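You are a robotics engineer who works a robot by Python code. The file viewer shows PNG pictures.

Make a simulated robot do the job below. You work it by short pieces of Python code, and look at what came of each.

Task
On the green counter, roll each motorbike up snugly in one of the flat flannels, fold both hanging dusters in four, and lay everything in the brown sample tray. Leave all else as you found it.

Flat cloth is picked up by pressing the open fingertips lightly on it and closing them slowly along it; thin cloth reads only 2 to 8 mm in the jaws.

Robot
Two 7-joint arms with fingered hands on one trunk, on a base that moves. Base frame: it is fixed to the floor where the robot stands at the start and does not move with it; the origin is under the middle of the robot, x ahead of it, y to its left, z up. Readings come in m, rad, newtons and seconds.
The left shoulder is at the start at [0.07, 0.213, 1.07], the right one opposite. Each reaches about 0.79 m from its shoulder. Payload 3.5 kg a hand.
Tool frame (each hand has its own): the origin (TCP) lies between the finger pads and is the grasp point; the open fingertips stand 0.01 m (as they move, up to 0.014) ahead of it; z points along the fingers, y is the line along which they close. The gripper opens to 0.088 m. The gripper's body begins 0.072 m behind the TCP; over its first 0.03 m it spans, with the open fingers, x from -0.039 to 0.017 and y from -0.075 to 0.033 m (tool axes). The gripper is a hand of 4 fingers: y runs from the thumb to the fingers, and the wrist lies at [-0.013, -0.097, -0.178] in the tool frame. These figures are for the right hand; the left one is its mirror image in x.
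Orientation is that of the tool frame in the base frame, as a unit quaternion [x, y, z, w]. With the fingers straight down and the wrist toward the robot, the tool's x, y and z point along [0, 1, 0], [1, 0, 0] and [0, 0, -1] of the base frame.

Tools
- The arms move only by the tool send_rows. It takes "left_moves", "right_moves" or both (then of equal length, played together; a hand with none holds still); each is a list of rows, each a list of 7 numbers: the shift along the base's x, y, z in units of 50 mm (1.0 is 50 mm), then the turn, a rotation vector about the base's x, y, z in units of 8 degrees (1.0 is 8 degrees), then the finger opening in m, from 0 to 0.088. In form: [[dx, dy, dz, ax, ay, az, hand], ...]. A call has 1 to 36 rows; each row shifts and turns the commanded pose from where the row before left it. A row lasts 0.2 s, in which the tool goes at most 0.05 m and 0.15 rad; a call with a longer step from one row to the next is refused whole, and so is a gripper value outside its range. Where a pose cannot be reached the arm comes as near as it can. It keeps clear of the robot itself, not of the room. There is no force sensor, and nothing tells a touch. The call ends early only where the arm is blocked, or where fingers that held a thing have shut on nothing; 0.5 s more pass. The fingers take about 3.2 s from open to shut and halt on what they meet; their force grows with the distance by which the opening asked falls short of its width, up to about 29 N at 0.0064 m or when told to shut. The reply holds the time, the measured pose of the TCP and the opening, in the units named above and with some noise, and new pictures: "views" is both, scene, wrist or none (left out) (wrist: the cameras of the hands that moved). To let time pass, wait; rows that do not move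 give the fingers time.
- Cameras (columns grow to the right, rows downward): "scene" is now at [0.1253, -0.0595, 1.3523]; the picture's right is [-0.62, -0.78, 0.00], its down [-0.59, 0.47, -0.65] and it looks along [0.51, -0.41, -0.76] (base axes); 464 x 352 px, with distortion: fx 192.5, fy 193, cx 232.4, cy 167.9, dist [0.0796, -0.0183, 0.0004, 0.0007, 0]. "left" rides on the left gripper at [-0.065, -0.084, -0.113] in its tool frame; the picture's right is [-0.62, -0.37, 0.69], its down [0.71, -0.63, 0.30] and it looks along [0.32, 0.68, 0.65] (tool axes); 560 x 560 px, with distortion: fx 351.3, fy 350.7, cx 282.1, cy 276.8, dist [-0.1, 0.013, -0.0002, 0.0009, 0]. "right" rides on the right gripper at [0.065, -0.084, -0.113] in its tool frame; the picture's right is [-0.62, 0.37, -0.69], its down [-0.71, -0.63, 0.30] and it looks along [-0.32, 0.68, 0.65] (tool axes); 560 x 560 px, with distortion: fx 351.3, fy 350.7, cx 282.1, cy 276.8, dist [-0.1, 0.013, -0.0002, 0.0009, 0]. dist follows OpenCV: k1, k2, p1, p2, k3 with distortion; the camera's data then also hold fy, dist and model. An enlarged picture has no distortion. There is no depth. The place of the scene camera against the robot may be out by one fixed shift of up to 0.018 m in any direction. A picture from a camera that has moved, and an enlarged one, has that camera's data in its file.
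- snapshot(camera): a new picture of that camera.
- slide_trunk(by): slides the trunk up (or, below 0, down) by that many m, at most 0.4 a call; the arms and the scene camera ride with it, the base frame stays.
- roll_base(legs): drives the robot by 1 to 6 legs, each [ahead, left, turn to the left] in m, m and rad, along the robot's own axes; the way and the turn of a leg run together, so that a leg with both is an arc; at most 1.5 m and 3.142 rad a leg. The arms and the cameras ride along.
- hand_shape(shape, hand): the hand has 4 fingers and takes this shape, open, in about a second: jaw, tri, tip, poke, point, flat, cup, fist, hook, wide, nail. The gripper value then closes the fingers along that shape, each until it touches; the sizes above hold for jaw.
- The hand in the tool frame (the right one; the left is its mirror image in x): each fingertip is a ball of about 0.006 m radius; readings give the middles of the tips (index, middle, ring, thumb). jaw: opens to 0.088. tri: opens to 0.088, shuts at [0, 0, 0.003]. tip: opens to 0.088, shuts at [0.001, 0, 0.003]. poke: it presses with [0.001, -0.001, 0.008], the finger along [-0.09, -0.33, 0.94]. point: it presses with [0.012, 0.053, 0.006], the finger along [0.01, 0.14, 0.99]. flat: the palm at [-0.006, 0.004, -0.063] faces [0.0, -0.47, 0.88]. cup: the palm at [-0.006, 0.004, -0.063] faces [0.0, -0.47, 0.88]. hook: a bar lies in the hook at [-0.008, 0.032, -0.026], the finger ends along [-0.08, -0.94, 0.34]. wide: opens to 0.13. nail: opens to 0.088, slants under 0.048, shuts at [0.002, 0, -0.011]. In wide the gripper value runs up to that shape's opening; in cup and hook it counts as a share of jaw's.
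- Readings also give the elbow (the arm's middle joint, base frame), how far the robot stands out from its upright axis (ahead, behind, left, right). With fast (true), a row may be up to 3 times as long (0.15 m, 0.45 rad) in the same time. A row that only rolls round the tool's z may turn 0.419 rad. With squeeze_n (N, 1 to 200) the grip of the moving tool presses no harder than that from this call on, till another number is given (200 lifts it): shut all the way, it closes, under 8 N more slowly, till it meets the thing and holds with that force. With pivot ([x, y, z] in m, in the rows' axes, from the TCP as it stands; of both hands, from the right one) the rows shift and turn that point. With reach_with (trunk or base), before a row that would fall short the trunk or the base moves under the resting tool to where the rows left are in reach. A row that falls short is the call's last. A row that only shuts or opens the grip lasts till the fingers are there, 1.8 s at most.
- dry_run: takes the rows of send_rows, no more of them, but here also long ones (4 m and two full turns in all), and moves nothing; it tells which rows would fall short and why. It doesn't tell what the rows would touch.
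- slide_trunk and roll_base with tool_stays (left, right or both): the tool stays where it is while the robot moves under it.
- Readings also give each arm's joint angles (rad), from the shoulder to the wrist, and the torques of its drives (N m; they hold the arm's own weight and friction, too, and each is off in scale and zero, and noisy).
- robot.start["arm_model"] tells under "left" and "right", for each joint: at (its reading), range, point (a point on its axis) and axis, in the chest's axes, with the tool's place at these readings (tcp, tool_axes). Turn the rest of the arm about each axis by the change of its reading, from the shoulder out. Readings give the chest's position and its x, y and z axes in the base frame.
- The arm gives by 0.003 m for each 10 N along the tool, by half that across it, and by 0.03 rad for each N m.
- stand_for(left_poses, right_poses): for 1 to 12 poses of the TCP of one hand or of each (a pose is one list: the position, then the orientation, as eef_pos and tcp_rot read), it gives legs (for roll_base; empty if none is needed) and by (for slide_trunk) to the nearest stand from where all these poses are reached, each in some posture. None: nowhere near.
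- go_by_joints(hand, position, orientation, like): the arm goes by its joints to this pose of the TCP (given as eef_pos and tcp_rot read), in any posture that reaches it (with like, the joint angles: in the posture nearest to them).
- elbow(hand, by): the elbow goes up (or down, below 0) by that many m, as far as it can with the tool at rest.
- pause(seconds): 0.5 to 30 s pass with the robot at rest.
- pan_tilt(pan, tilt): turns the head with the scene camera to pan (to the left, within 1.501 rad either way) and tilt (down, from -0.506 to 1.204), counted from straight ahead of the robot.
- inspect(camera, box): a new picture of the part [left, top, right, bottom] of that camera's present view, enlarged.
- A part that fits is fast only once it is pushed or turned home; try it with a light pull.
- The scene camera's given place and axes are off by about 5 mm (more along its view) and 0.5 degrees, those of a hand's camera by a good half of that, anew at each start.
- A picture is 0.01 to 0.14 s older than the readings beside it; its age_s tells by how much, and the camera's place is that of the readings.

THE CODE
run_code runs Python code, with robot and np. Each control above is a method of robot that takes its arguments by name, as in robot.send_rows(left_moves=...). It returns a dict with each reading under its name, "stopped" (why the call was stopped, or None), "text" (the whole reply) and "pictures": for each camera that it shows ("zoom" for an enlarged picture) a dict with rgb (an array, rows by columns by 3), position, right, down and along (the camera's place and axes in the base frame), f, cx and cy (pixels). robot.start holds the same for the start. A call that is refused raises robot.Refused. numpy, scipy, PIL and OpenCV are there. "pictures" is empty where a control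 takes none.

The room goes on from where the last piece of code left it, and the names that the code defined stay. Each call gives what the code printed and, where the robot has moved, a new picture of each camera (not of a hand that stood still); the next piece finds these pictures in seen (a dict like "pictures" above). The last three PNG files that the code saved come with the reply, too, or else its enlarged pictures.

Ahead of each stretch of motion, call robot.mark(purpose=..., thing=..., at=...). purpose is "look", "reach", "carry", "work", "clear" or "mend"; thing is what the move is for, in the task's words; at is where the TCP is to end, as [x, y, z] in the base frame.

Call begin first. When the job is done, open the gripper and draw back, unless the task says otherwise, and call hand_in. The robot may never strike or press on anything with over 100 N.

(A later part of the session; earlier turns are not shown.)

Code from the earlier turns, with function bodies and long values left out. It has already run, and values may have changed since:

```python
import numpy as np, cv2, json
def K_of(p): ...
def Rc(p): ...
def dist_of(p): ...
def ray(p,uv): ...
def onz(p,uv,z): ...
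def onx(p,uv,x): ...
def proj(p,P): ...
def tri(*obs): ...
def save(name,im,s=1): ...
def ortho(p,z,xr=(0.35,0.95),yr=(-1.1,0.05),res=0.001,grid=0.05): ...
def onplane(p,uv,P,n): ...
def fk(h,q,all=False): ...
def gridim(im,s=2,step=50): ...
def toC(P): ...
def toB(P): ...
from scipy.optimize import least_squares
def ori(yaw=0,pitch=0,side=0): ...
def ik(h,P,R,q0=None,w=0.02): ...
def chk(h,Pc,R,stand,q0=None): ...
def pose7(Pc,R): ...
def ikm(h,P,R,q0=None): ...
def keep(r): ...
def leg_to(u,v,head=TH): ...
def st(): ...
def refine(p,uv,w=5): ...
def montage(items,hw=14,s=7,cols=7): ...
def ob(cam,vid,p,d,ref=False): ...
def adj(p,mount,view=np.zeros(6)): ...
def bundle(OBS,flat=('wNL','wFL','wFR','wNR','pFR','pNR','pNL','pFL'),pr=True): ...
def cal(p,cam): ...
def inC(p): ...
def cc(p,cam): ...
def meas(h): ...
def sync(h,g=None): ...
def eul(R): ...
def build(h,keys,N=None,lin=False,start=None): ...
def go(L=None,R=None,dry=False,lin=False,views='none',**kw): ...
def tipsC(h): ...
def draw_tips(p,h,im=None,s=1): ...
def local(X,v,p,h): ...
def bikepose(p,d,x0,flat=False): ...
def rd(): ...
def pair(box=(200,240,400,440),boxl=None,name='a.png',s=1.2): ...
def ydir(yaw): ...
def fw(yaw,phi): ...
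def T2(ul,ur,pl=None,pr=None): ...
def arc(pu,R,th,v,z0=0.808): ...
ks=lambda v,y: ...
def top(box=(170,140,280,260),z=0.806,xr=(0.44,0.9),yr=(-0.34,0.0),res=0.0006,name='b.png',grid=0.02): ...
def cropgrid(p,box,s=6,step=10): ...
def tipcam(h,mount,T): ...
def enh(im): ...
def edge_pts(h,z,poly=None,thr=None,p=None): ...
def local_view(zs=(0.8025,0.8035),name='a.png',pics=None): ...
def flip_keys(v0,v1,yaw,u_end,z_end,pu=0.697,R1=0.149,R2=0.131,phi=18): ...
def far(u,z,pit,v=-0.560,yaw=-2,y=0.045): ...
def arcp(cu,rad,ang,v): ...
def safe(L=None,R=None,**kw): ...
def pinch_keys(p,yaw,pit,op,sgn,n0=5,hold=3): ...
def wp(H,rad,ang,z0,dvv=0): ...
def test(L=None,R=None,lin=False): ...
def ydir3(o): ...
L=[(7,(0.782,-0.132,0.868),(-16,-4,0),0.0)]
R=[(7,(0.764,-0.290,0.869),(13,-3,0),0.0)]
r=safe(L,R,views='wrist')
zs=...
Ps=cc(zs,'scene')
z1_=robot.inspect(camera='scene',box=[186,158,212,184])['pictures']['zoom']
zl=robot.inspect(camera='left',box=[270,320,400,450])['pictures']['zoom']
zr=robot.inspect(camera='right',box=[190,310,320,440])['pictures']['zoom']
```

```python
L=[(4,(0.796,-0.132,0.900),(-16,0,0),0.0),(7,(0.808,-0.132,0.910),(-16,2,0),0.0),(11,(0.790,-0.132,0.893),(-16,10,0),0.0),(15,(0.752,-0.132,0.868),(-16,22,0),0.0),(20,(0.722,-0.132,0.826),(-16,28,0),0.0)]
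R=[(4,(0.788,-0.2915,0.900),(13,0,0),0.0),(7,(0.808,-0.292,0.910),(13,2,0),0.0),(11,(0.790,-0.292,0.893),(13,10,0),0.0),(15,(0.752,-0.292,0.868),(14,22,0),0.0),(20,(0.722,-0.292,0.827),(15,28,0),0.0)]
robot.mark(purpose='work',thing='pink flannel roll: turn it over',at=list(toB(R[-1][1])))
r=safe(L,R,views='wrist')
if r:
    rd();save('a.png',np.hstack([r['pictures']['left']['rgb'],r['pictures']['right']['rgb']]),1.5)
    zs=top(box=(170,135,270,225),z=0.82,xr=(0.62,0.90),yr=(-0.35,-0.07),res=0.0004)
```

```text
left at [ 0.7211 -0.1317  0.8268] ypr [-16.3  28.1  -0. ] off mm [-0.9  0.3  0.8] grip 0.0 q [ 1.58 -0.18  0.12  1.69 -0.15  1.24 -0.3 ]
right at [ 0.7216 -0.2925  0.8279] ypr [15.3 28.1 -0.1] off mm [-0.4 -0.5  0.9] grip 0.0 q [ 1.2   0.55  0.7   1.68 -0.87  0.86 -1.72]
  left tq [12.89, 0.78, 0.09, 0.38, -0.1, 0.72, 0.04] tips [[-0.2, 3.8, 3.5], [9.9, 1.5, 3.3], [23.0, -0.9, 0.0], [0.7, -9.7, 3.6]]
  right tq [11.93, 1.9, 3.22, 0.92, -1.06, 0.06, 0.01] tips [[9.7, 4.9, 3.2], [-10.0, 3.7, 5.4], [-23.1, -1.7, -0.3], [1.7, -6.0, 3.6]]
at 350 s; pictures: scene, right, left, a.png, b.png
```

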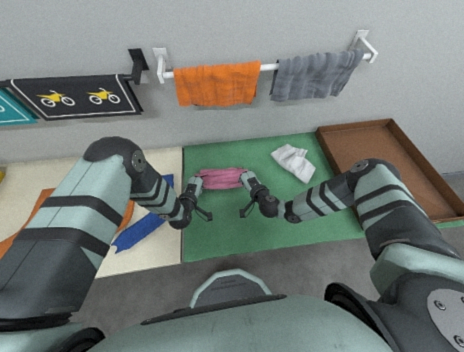

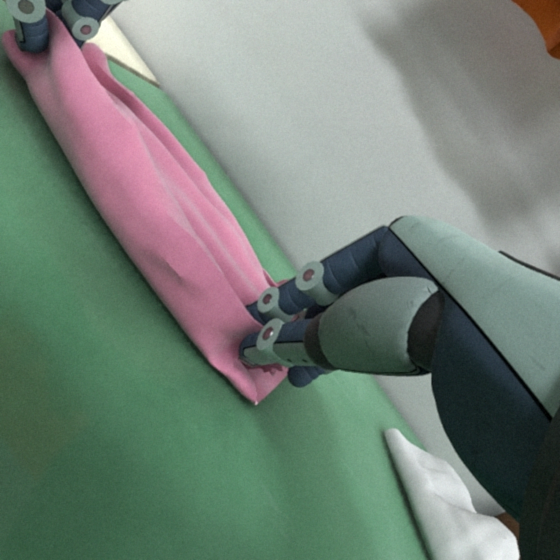

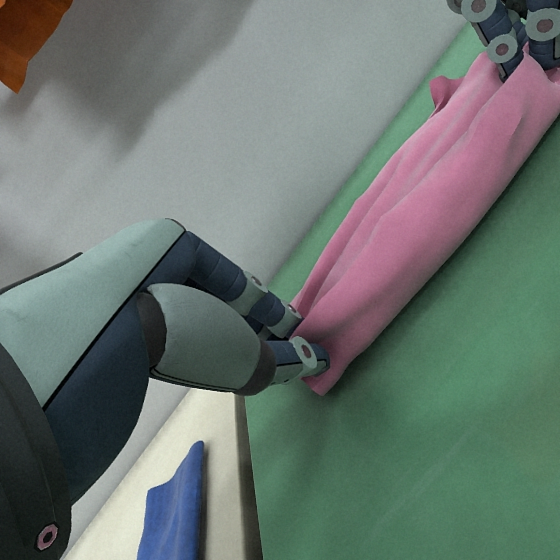

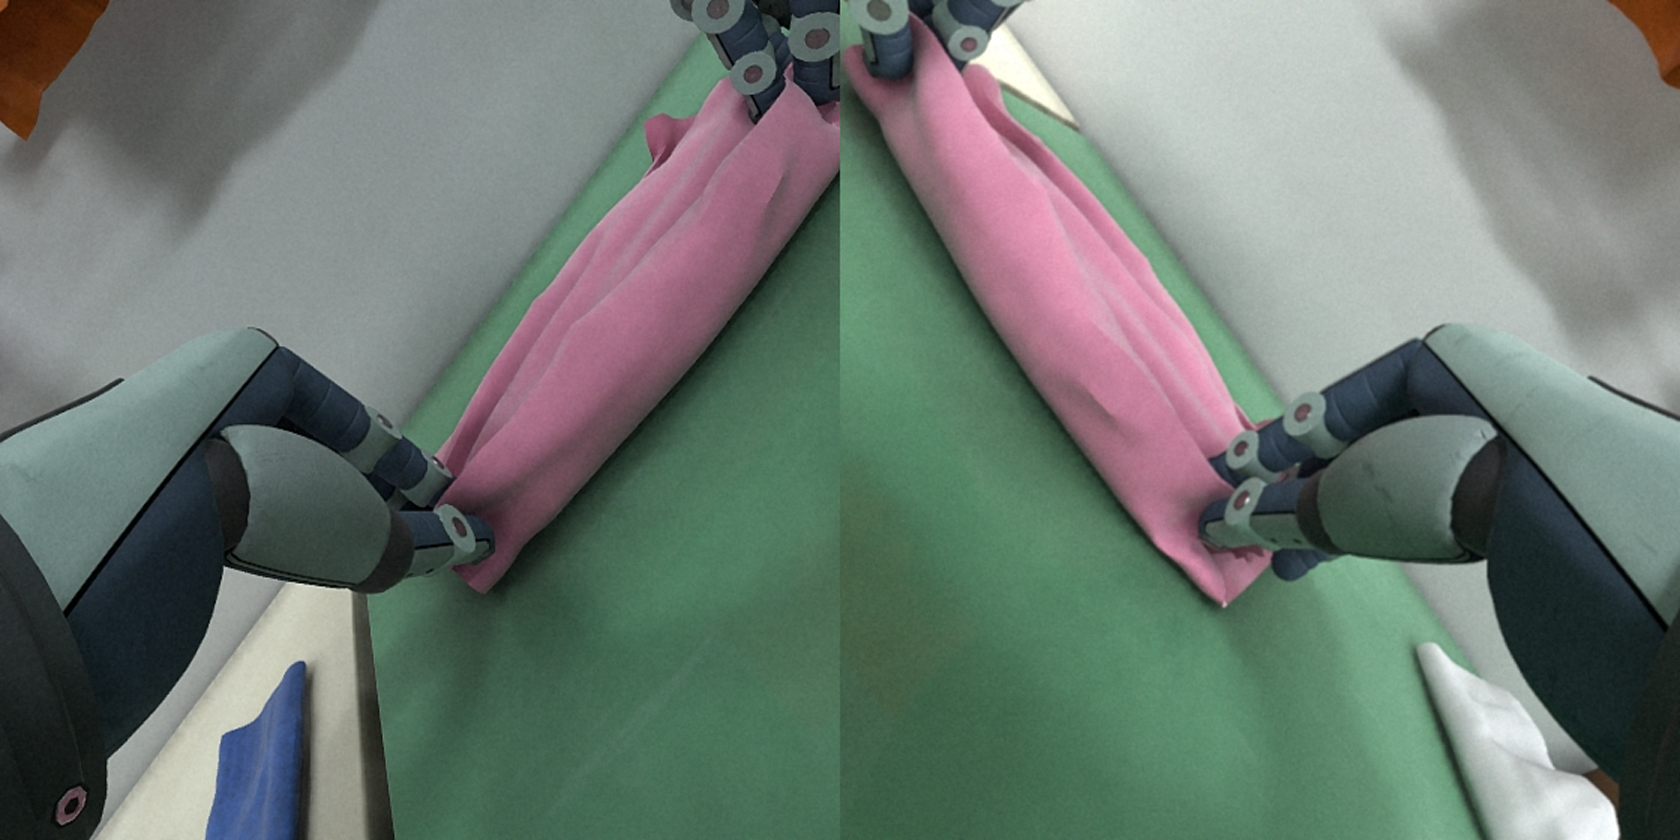

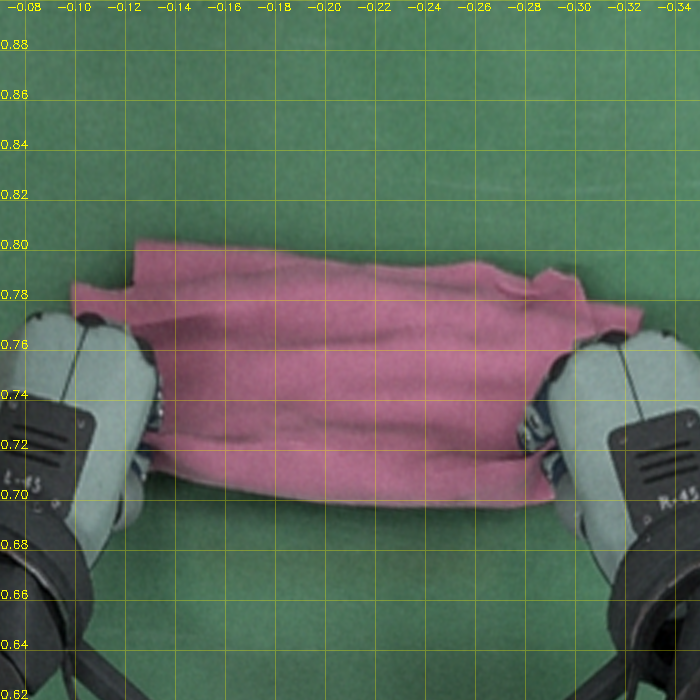

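```python
L=[(2,(0.716,-0.132,0.824),(-16,22,0),0.0),(8,(0.714,-0.131,0.826),(-16,14,0),0.032),(12,(0.710,-0.122,0.872),(-17,12,0),0.036),(20,(0.70,-0.11,0.99),(-15,24,0),0.04)]
R=[(2,(0.712,-0.292,0.825),(15,22,0),0.0),(8,(0.708,-0.293,0.827),(15,14,0),0.032),(12,(0.704,-0.302,0.873),(16,12,0),0.036),(20,(0.70,-0.345,0.99),(15,24,0),0.04)]
robot.mark(purpose='clear',thing='pink flannel roll',at=list(toB(R[-1][1])))
r=safe(L,R,views='wrist')
if r:
    save('a.png',np.hstack([r['pictures']['left']['rgb'],r['pictures']['right']['rgb']]),1.5)
    zs=top(box=(170,135,270,225),z=0.82,xr=(0.62,0.90),yr=(-0.35,-0.07),res=0.0004)
```

```text
left at [ 0.7006 -0.1098  0.9903] ypr [-15.4  24.2  -0.1] off mm [0.6 0.2 0.3] grip 0.039 q [ 2.14  0.08  0.39  2.23  0.17  1.1  -0.22]
right at [ 0.7001 -0.3456  0.9909] ypr [15.2 24.   0.3] off mm [ 0.1 -0.6  0.9] grip 0.039 q [ 1.57  1.09  1.    2.29 -0.09  0.9  -1.52]
at 355 s; pictures: scene, right, left, a.png, b.png
```

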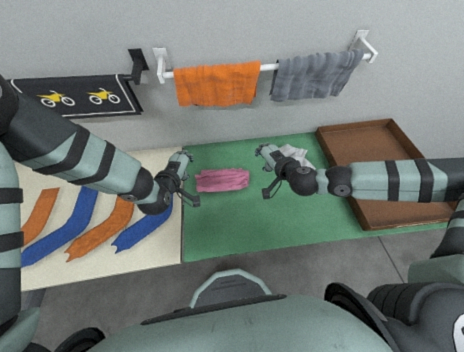

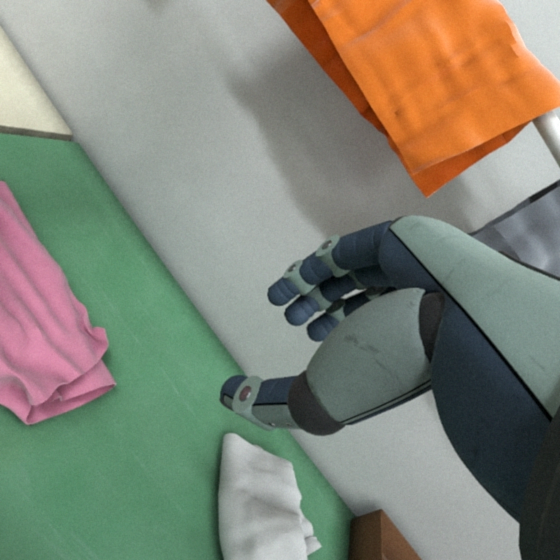

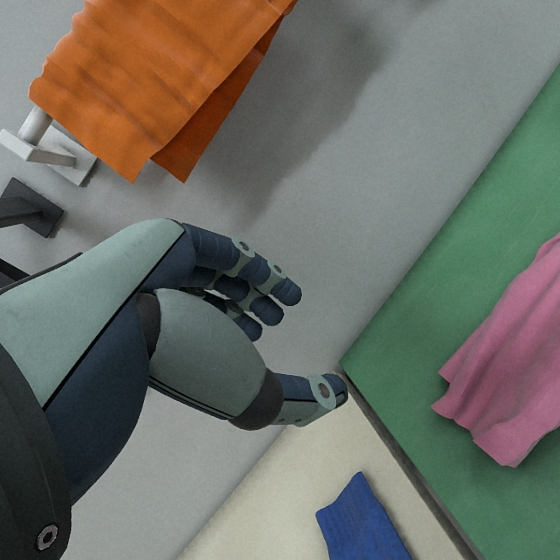

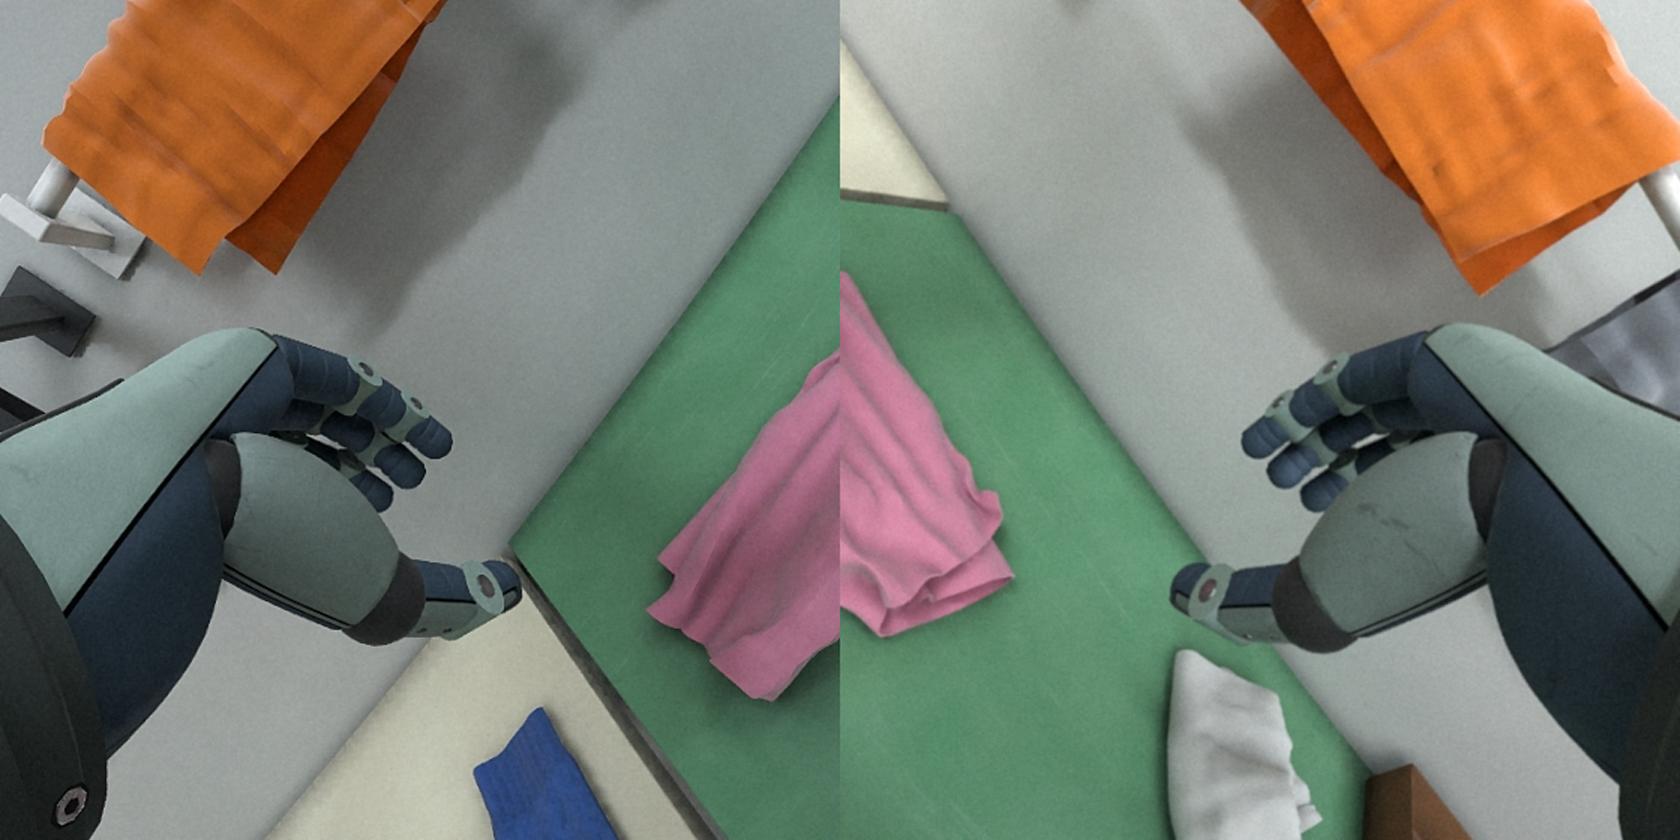

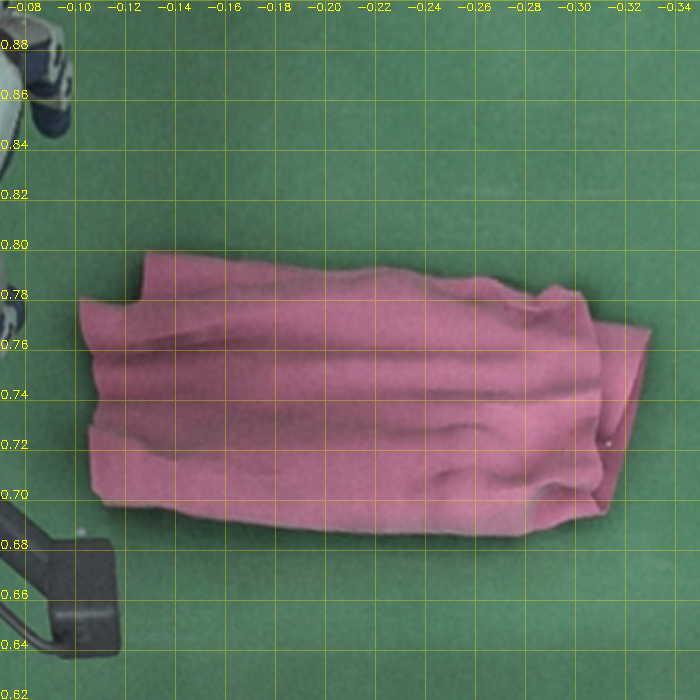

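```python
zl=robot.inspect(camera='left',box=[0,0,300,300])['pictures']['zoom'];zr=robot.inspect(camera='right',box=[259,0,559,300])['pictures']['zoom']
save('a.png',np.hstack([zl['rgb'],zr['rgb']]),1.6)
zs=robot.inspect(camera='scene',box=[150,35,290,125])['pictures']['zoom'];save('b.png',zs['rgb'],2.5)
print(zs['rgb'].shape)
```

```text
(354, 464, 3)
at 355 s; pictures: a.png, b.png
```

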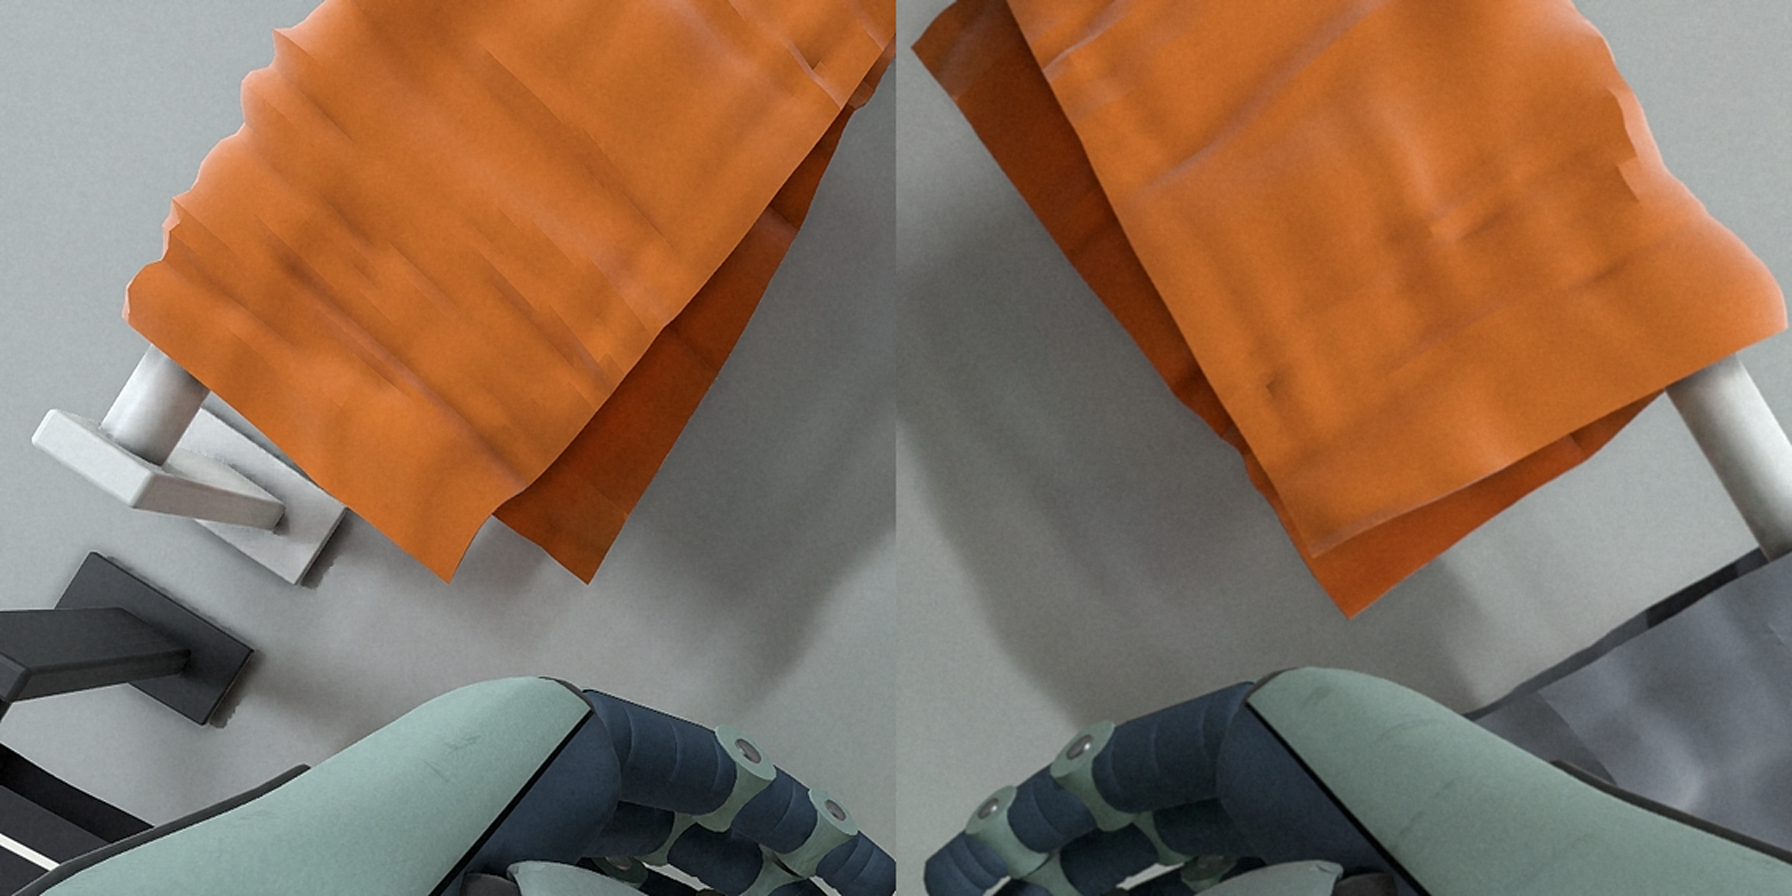

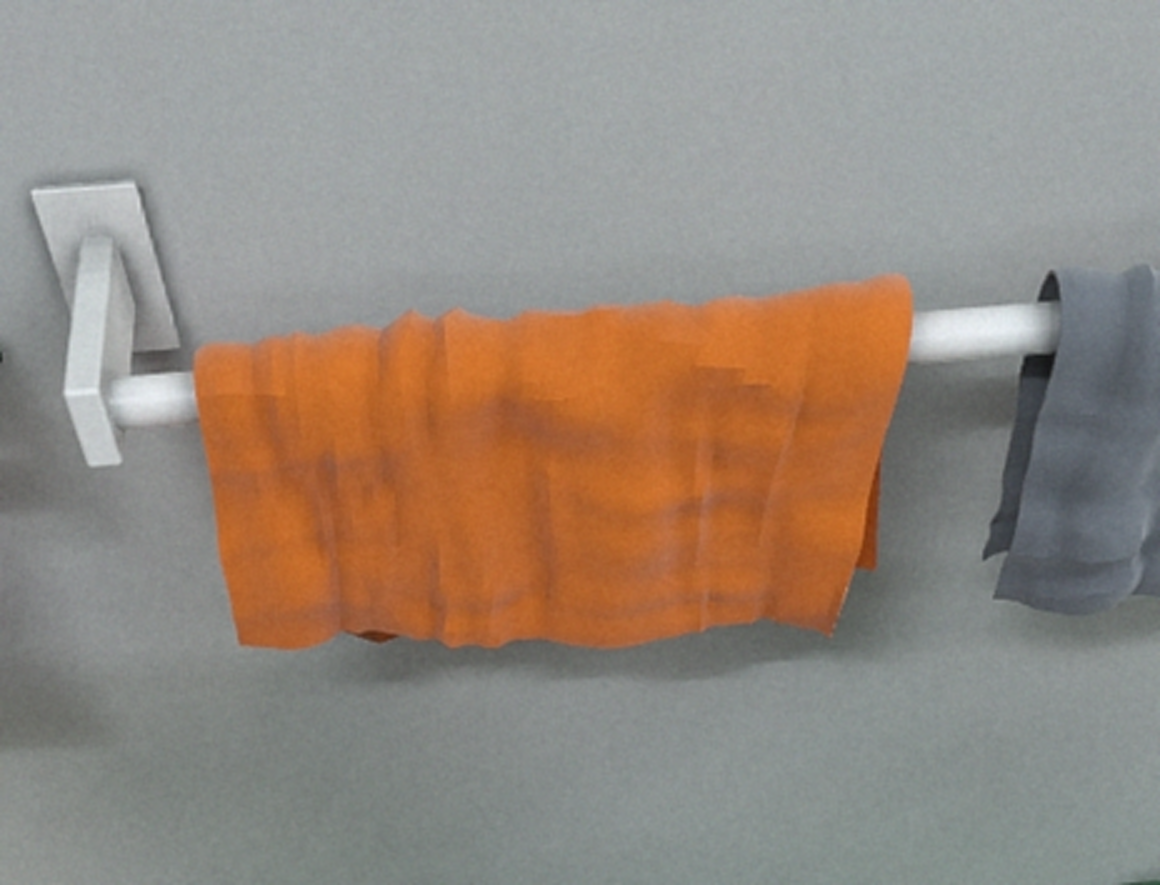

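```python
A=cc(zl,'left');B=cc(zr,'right');Ps=cc(zs,'scene')
a=lambda x,y:(A,np.array((x,y))/1.6);b=lambda x,y:(B,np.array((x-896,y))/1.6);s_=lambda x,y:(Ps,np.array((x,y))/2.5)
def T_(nm,*o):
    X,e=tri(*o);print(nm,np.round(X,4),np.round(np.array(e)*1000,1));return X
T_('front-left',a(448,582),s_(240,645))
T_('back-left',a(588,583),b(912,46),s_(378,642))
T_('back-left LR',a(588,583),b(912,46))
T_('front-right',b(1312,558),s_(833,636))
T_('back-right',b(1350,618),s_(876,568))
T_('spike',a(275,30),s_(413,310))
T_('top-left',a(124,312),s_(197,348))
T_('top-right',b(1786,320),s_(908,285))
T_('bracket top',a(32,440),s_(66,393));T_('bracket bot',a(135,507),s_(90,465))
# rail axis from silhouettes
def railfit(obs):
    def f(x):
        out=[]
        for p,uv in obs:
            o,d=ray(p,uv);n=np.cross(d,[0,1,0]);n/=np.linalg.norm(n);out.append(abs(np.dot(np.array([x[0],0,x[1]])-o,n))-x[2])
        return out
    return least_squares(f,[0.873,1.21,0.009])
q=railfit([a(128,385),a(185,428),s_(160,375),s_(160,425)]);print('rail L',q.x,q.fun)
q=railfit([b(1765,405),b(1715,470),s_(970,308),s_(970,360)]);print('rail R',q.x,q.fun)
for nm,o in (('arch L',[a(123,310),a(150,265),s_(215,345)]),):
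    pass
for nm,(p,uv) in (('archL a',a(124,305)),('archL a2',a(165,235)),('archL s',s_(215,345)),('archL s2',s_(270,336)),('archR b',b(1780,290)),('archR b2',b(1700,205)),('archR s',s_(885,276)),('archR s2',s_(810,289))):
    print(nm,np.round(onplane(p,uv,[0.872,0,0],np.array([1,0,0])),4))
```

```text
front-left [ 0.8615 -0.1071  1.1063] [2.2 2.2]
back-left [ 0.8834 -0.1414  1.0803] [10.1  5.7 13. ]
back-left LR [ 0.8897 -0.1326  1.08  ] [4.3 4.3]
front-right [ 0.8487 -0.3313  1.0938] [0.4 0.4]
back-right [ 0.8823 -0.3554  1.0973] [0.1 0.1]
spike [ 0.8772 -0.1949  1.2177] [8. 8.]
top-left [ 0.878  -0.1168  1.2125] [1.6 1.6]
top-right [ 0.8683 -0.3511  1.2196] [0.1 0.1]
bracket top [ 0.8654 -0.0748  1.2087] [2.4 2.4]
bracket bot [ 0.8664 -0.0743  1.1821] [2.4 2.4]
rail L [0.879  1.1951 0.0075] [-0. -0.  0.  0.]
rail R [0.8702 1.1996 0.0078] [-0.0003 -0.0003  0.0003  0.0003]
archL a [ 0.872  -0.1204  1.2101]
archL a2 [ 0.872  -0.142   1.2106]
archL s [ 0.872  -0.1221  1.2165]
archL s2 [ 0.872  -0.1401  1.218 ]
archR b [ 0.872  -0.3442  1.2236]
archR b2 [ 0.872  -0.3142  1.2185]
archR s [ 0.872  -0.3438  1.2212]
archR s2 [ 0.872  -0.3186  1.2189]
at 355 s; pictures: none, as the robot has not moved
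```

```python
A0_,B0_=A,B
L=[(7,(0.745,-0.128,1.13),(-12,24,0),0.044),(13,(0.79,-0.138,1.245),(-8,20,0),0.046),(19,(0.858,-0.143,1.262),(-6,15,0),0.046)]
R=[(7,(0.745,-0.338,1.13),(12,24,0),0.044),(13,(0.79,-0.330,1.245),(8,20,0),0.046),(19,(0.858,-0.326,1.262),(6,15,0),0.046)]
print(test(L,R))
robot.mark(purpose='reach',thing='orange duster',at=list(toB(L[-1][1])))
r=safe(L,R,views='wrist')
if r:
    st();save('a.png',np.hstack([r['pictures']['left']['rgb'],r['pictures']['right']['rgb']]),1.6)
    zs=robot.inspect(camera='scene',box=[150,25,290,125])['pictures']['zoom'];save('b.png',zs['rgb'],2.5)
```

```text
every row is in reach
left at [ 0.8581 -0.1423  1.2621] ypr [-6.3 15.2 -0.1] off mm [0.1 0.7 0.1] grip 0.045 q [ 2.53  0.02  0.64  1.4   0.56 -0.19 -0.18]
right at [ 0.8582 -0.3263  1.263 ] ypr [ 6.3 15.3  0.1] off mm [ 0.2 -0.3  1. ] grip 0.045 q [ 2.22  0.51  1.3   1.42  1.07  0.12 -0.74]
left C [ 0.8581 -0.1423  1.2621] yaw/side/pitch [-6.3 -0.1 15.2] grip 0.045 q [ 2.53  0.02  0.64  1.4   0.56 -0.19 -0.18] elb [0.47 0.02 1.48]
right C [ 0.8582 -0.3263  1.263 ] yaw/side/pitch [ 6.3  0.1 15.3] grip 0.045 q [ 2.22  0.51  1.3   1.42  1.07  0.12 -0.74] elb [ 0.51 -0.52  1.41]
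t 358.8 chest [ 0.2171 -0.1851  1.256 ] base [0.1933, -0.2026, -0.094] out [0.7, 0.26, 0.28, 0.41]
at 359 s; pictures: scene, right, left, a.png, b.png
```

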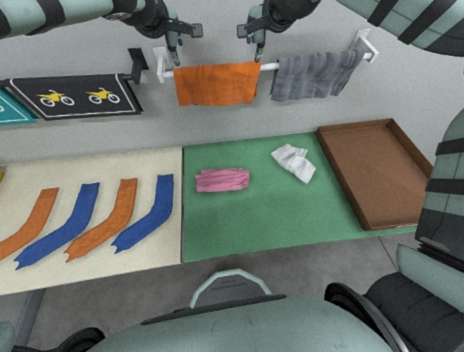

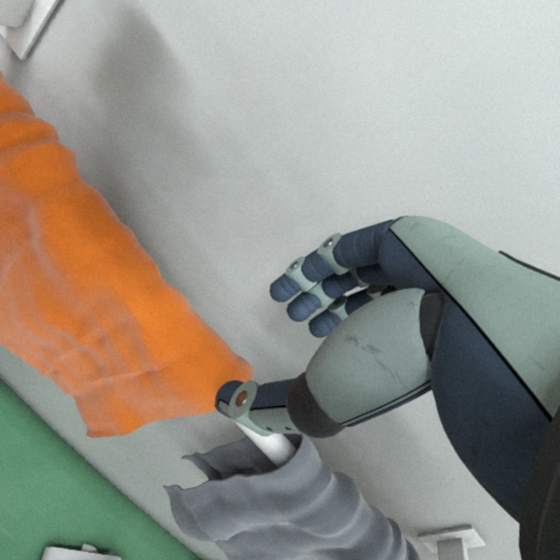

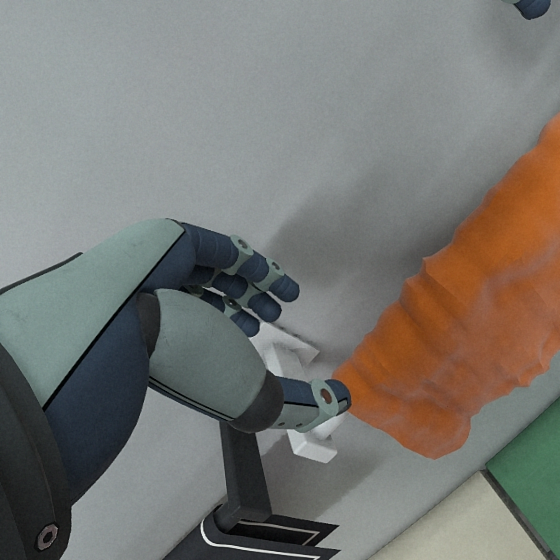

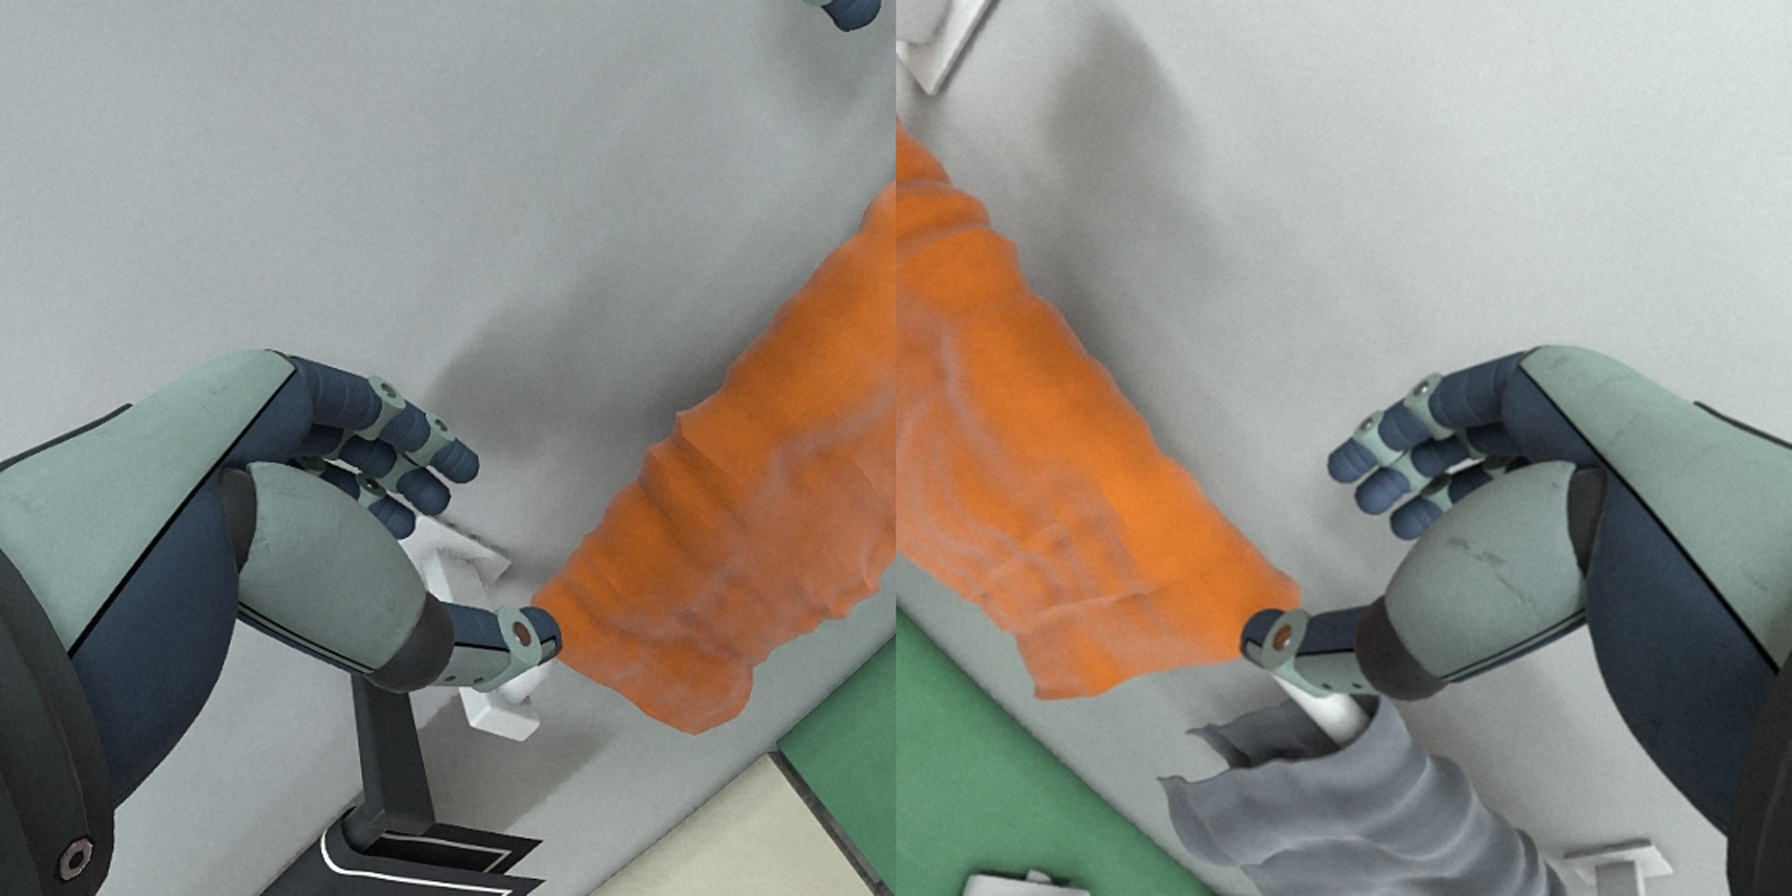

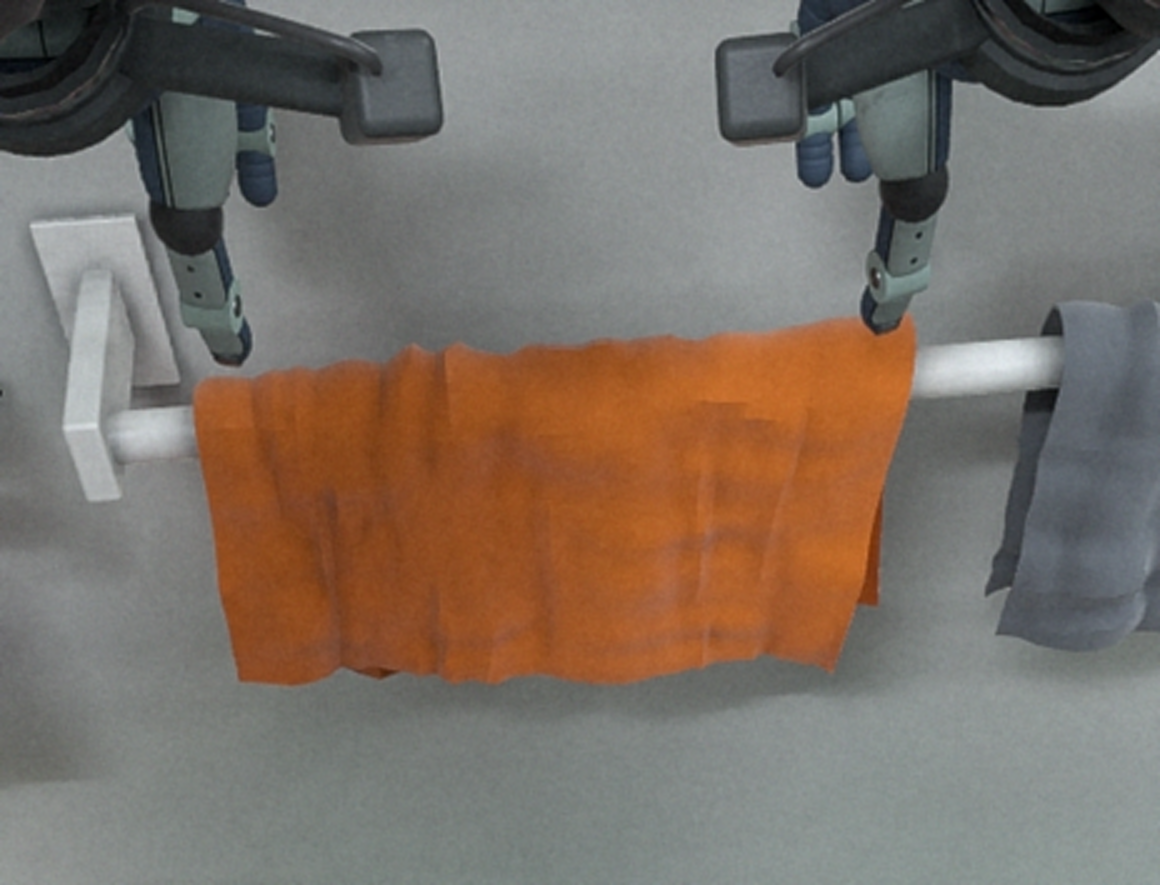

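```python
zl=robot.inspect(camera='left',box=[260,370,370,480])['pictures']['zoom'];zr=robot.inspect(camera='right',box=[170,390,330,550])['pictures']['zoom']
save('a.png',np.hstack([zl['rgb'],zr['rgb']]),1.5)
```

```text
at 359 s; pictures: a.png
```

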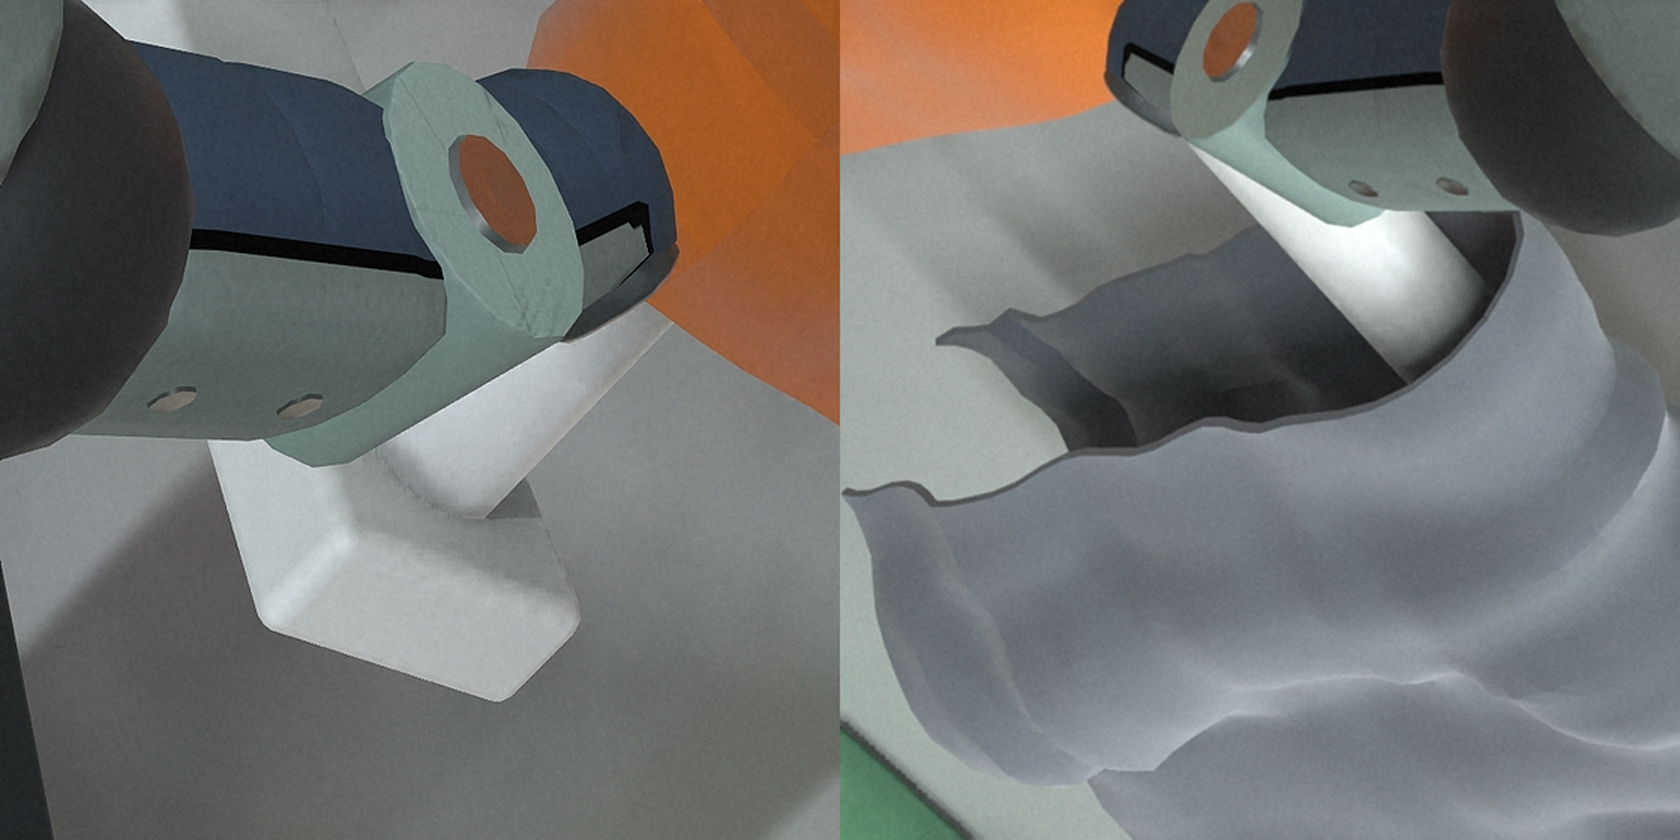

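```python
A1=cc(zl,'left');B1_=cc(zr,'right')
a0=lambda x,y:(A0_,np.array((x,y))/1.6);b0=lambda x,y:(B0_,np.array((x-896,y))/1.6)
a1=lambda x,y:(A1,np.array((x,y))/1.5);b1=lambda x,y:(B1_,np.array((x-840,y))/1.5)
q=railfit([a0(128,385),a0(185,428),a1(660,335),a1(500,505)]);print('rail L',q.x,q.fun)
q=railfit([b0(1765,405),b0(1715,470),b1(1215,175),b1(1400,378),b1(1450,242)]);print('rail R',q.x,q.fun)
T_('bracket top',a0(32,440),a1(265,625));T_('bracket bot',a0(135,507),a1(503,700))
AL=cc(r['pictures']['left'],'left');BR=cc(r['pictures']['right'],'right')
T_('spike',a0(275,30),(AL,np.array((679,412))/1.6));T_('front-left',a0(448,582),(AL,np.array((695,735))/1.6))
T_('front-right',b0(1312,558),(BR,np.array((1036-896,698))/1.6))
print(tipsC('left'));print(tipsC('right'))
for nm,(p,uv) in (('grey FL',b1(843,492)),('grey BL',b1(937,342)),('grey top',b1(1522,225))):
    print(nm,[np.round(onplane(p,uv,[0,v_,0],np.array([0,1,0])),3) for v_ in (-0.395,-0.405)])
```

```text
rail L [0.8769 1.1942 0.0075] [-0.      0.     -0.0001  0.0001]
rail R [0.8699 1.2078 0.0076] [-0.0075  0.0076 -0.0003  0.0001  0.0001]
bracket top [ 0.8639 -0.0767  1.2081] [1. 1.]
bracket bot [ 0.864  -0.0765  1.1813] [0.9 0.9]
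spike [ 0.8817 -0.2047  1.2186] [1. 1.]
front-left [ 0.8598 -0.1088  1.106 ] [0.7 0.7]
front-right [ 0.8544 -0.3311  1.0943] [0.1 0.1]
[[ 0.8857 -0.1517  1.2668]
 [ 0.8877 -0.1365  1.2669]
 [ 0.888  -0.1224  1.2705]
 [ 0.8305 -0.1396  1.2519]]
[[ 0.8852 -0.3175  1.2674]
 [ 0.8874 -0.3327  1.2678]
 [ 0.8884 -0.3459  1.2708]
 [ 0.83   -0.3293  1.2531]]
grey FL [array([ 0.859, -0.395,  1.105]), array([ 0.869, -0.405,  1.085])]
grey BL [array([ 0.883, -0.395,  1.108]), array([ 0.894, -0.405,  1.089])]
grey top [array([ 0.87 , -0.395,  1.229]), array([ 0.881, -0.405,  1.219])]
at 359 s; pictures: none, as the robot has not moved
```

```python
def railfit(obs,x0=(0.874,1.197,0.0076)):
    def f(x):
        out=[]
        for p,uv in obs:
            o,d=ray(p,uv);n=np.cross(d,[0,1,0]);n/=np.linalg.norm(n);out.append(abs(np.dot(np.array([x[0],0,x[1]])-o,n))-x[2])
        return out
    return least_squares(f,x0)
q=railfit([b0(1765,405),b0(1715,470),b1(1215,175),b1(1400,378),b1(1450,242)]);print('rail R',q.x,q.fun)
```

```text
rail R [0.8754 1.2019 0.0078] [-0.0002 -0.0002 -0.0001  0.0003  0.0002]
at 359 s; pictures: none, as the robot has not moved
```

```python
L=[(4,(0.884,-0.144,1.238),(-6,15,0),0.036),(6,(0.8875,-0.144,1.222),(-6,15,0),0.034),(12,(0.8865,-0.144,1.198),(-6,15,0),0.034)]
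R=[(4,(0.872,-0.327,1.245),(6,15,0),0.044),(12,(0.8746,-0.327,1.207),(6,15,0),0.036)]
robot.mark(purpose='reach',thing='orange duster',at=list(toB(L[-1][1])))
r=safe(L,R,views='wrist')
if r:
    rd();print(tipsC('left'));print(tipsC('right'))
    save('a.png',np.hstack([r['pictures']['left']['rgb'],r['pictures']['right']['rgb']]),1.6)
    zs=robot.inspect(camera='scene',box=[150,25,290,125])['pictures']['zoom'];save('b.png',zs['rgb'],2.5)
```

```text
left at [ 0.8856 -0.1437  1.1979] ypr [-5.9 15.1 -0.2] off mm [-0.9  0.3 -0.1] grip 0.0339 q [ 2.37 -0.02  0.6   1.34  0.51 -0.09 -0.17]
right at [ 0.874  -0.328   1.2077] ypr [ 6.3 15.4  0.1] off mm [-0.6 -1.   0.7] grip 0.0363 q [ 2.1   0.53  1.28  1.45  0.97  0.22 -0.76]
  left tq [14.23, 3.02, 1.27, -5.96, -0.28, 1.32, 0.06] tips [[-5.3, 23.6, 3.2], [8.7, 23.1, 2.5], [22.7, 22.9, -0.1], [-0.8, -25.2, 2.8]]
  right tq [14.68, -0.86, 5.36, -2.18, -0.96, 0.41, 0.02] tips [[5.5, 23.9, 2.6], [-8.7, 23.7, 3.5], [-23.2, 24.3, 0.1], [0.2, -24.2, 1.9]]
[[ 0.9086 -0.1514  1.201 ]
 [ 0.9094 -0.1374  1.2015]
 [ 0.9099 -0.1233  1.2039]
 [ 0.8621 -0.1421  1.1886]]
[[ 0.8969 -0.32    1.2115]
 [ 0.8986 -0.3341  1.2106]
 [ 0.8998 -0.3485  1.214 ]
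 [ 0.8512 -0.3303  1.1995]]
at 362 s; pictures: scene, right, left, a.png, b.png
```

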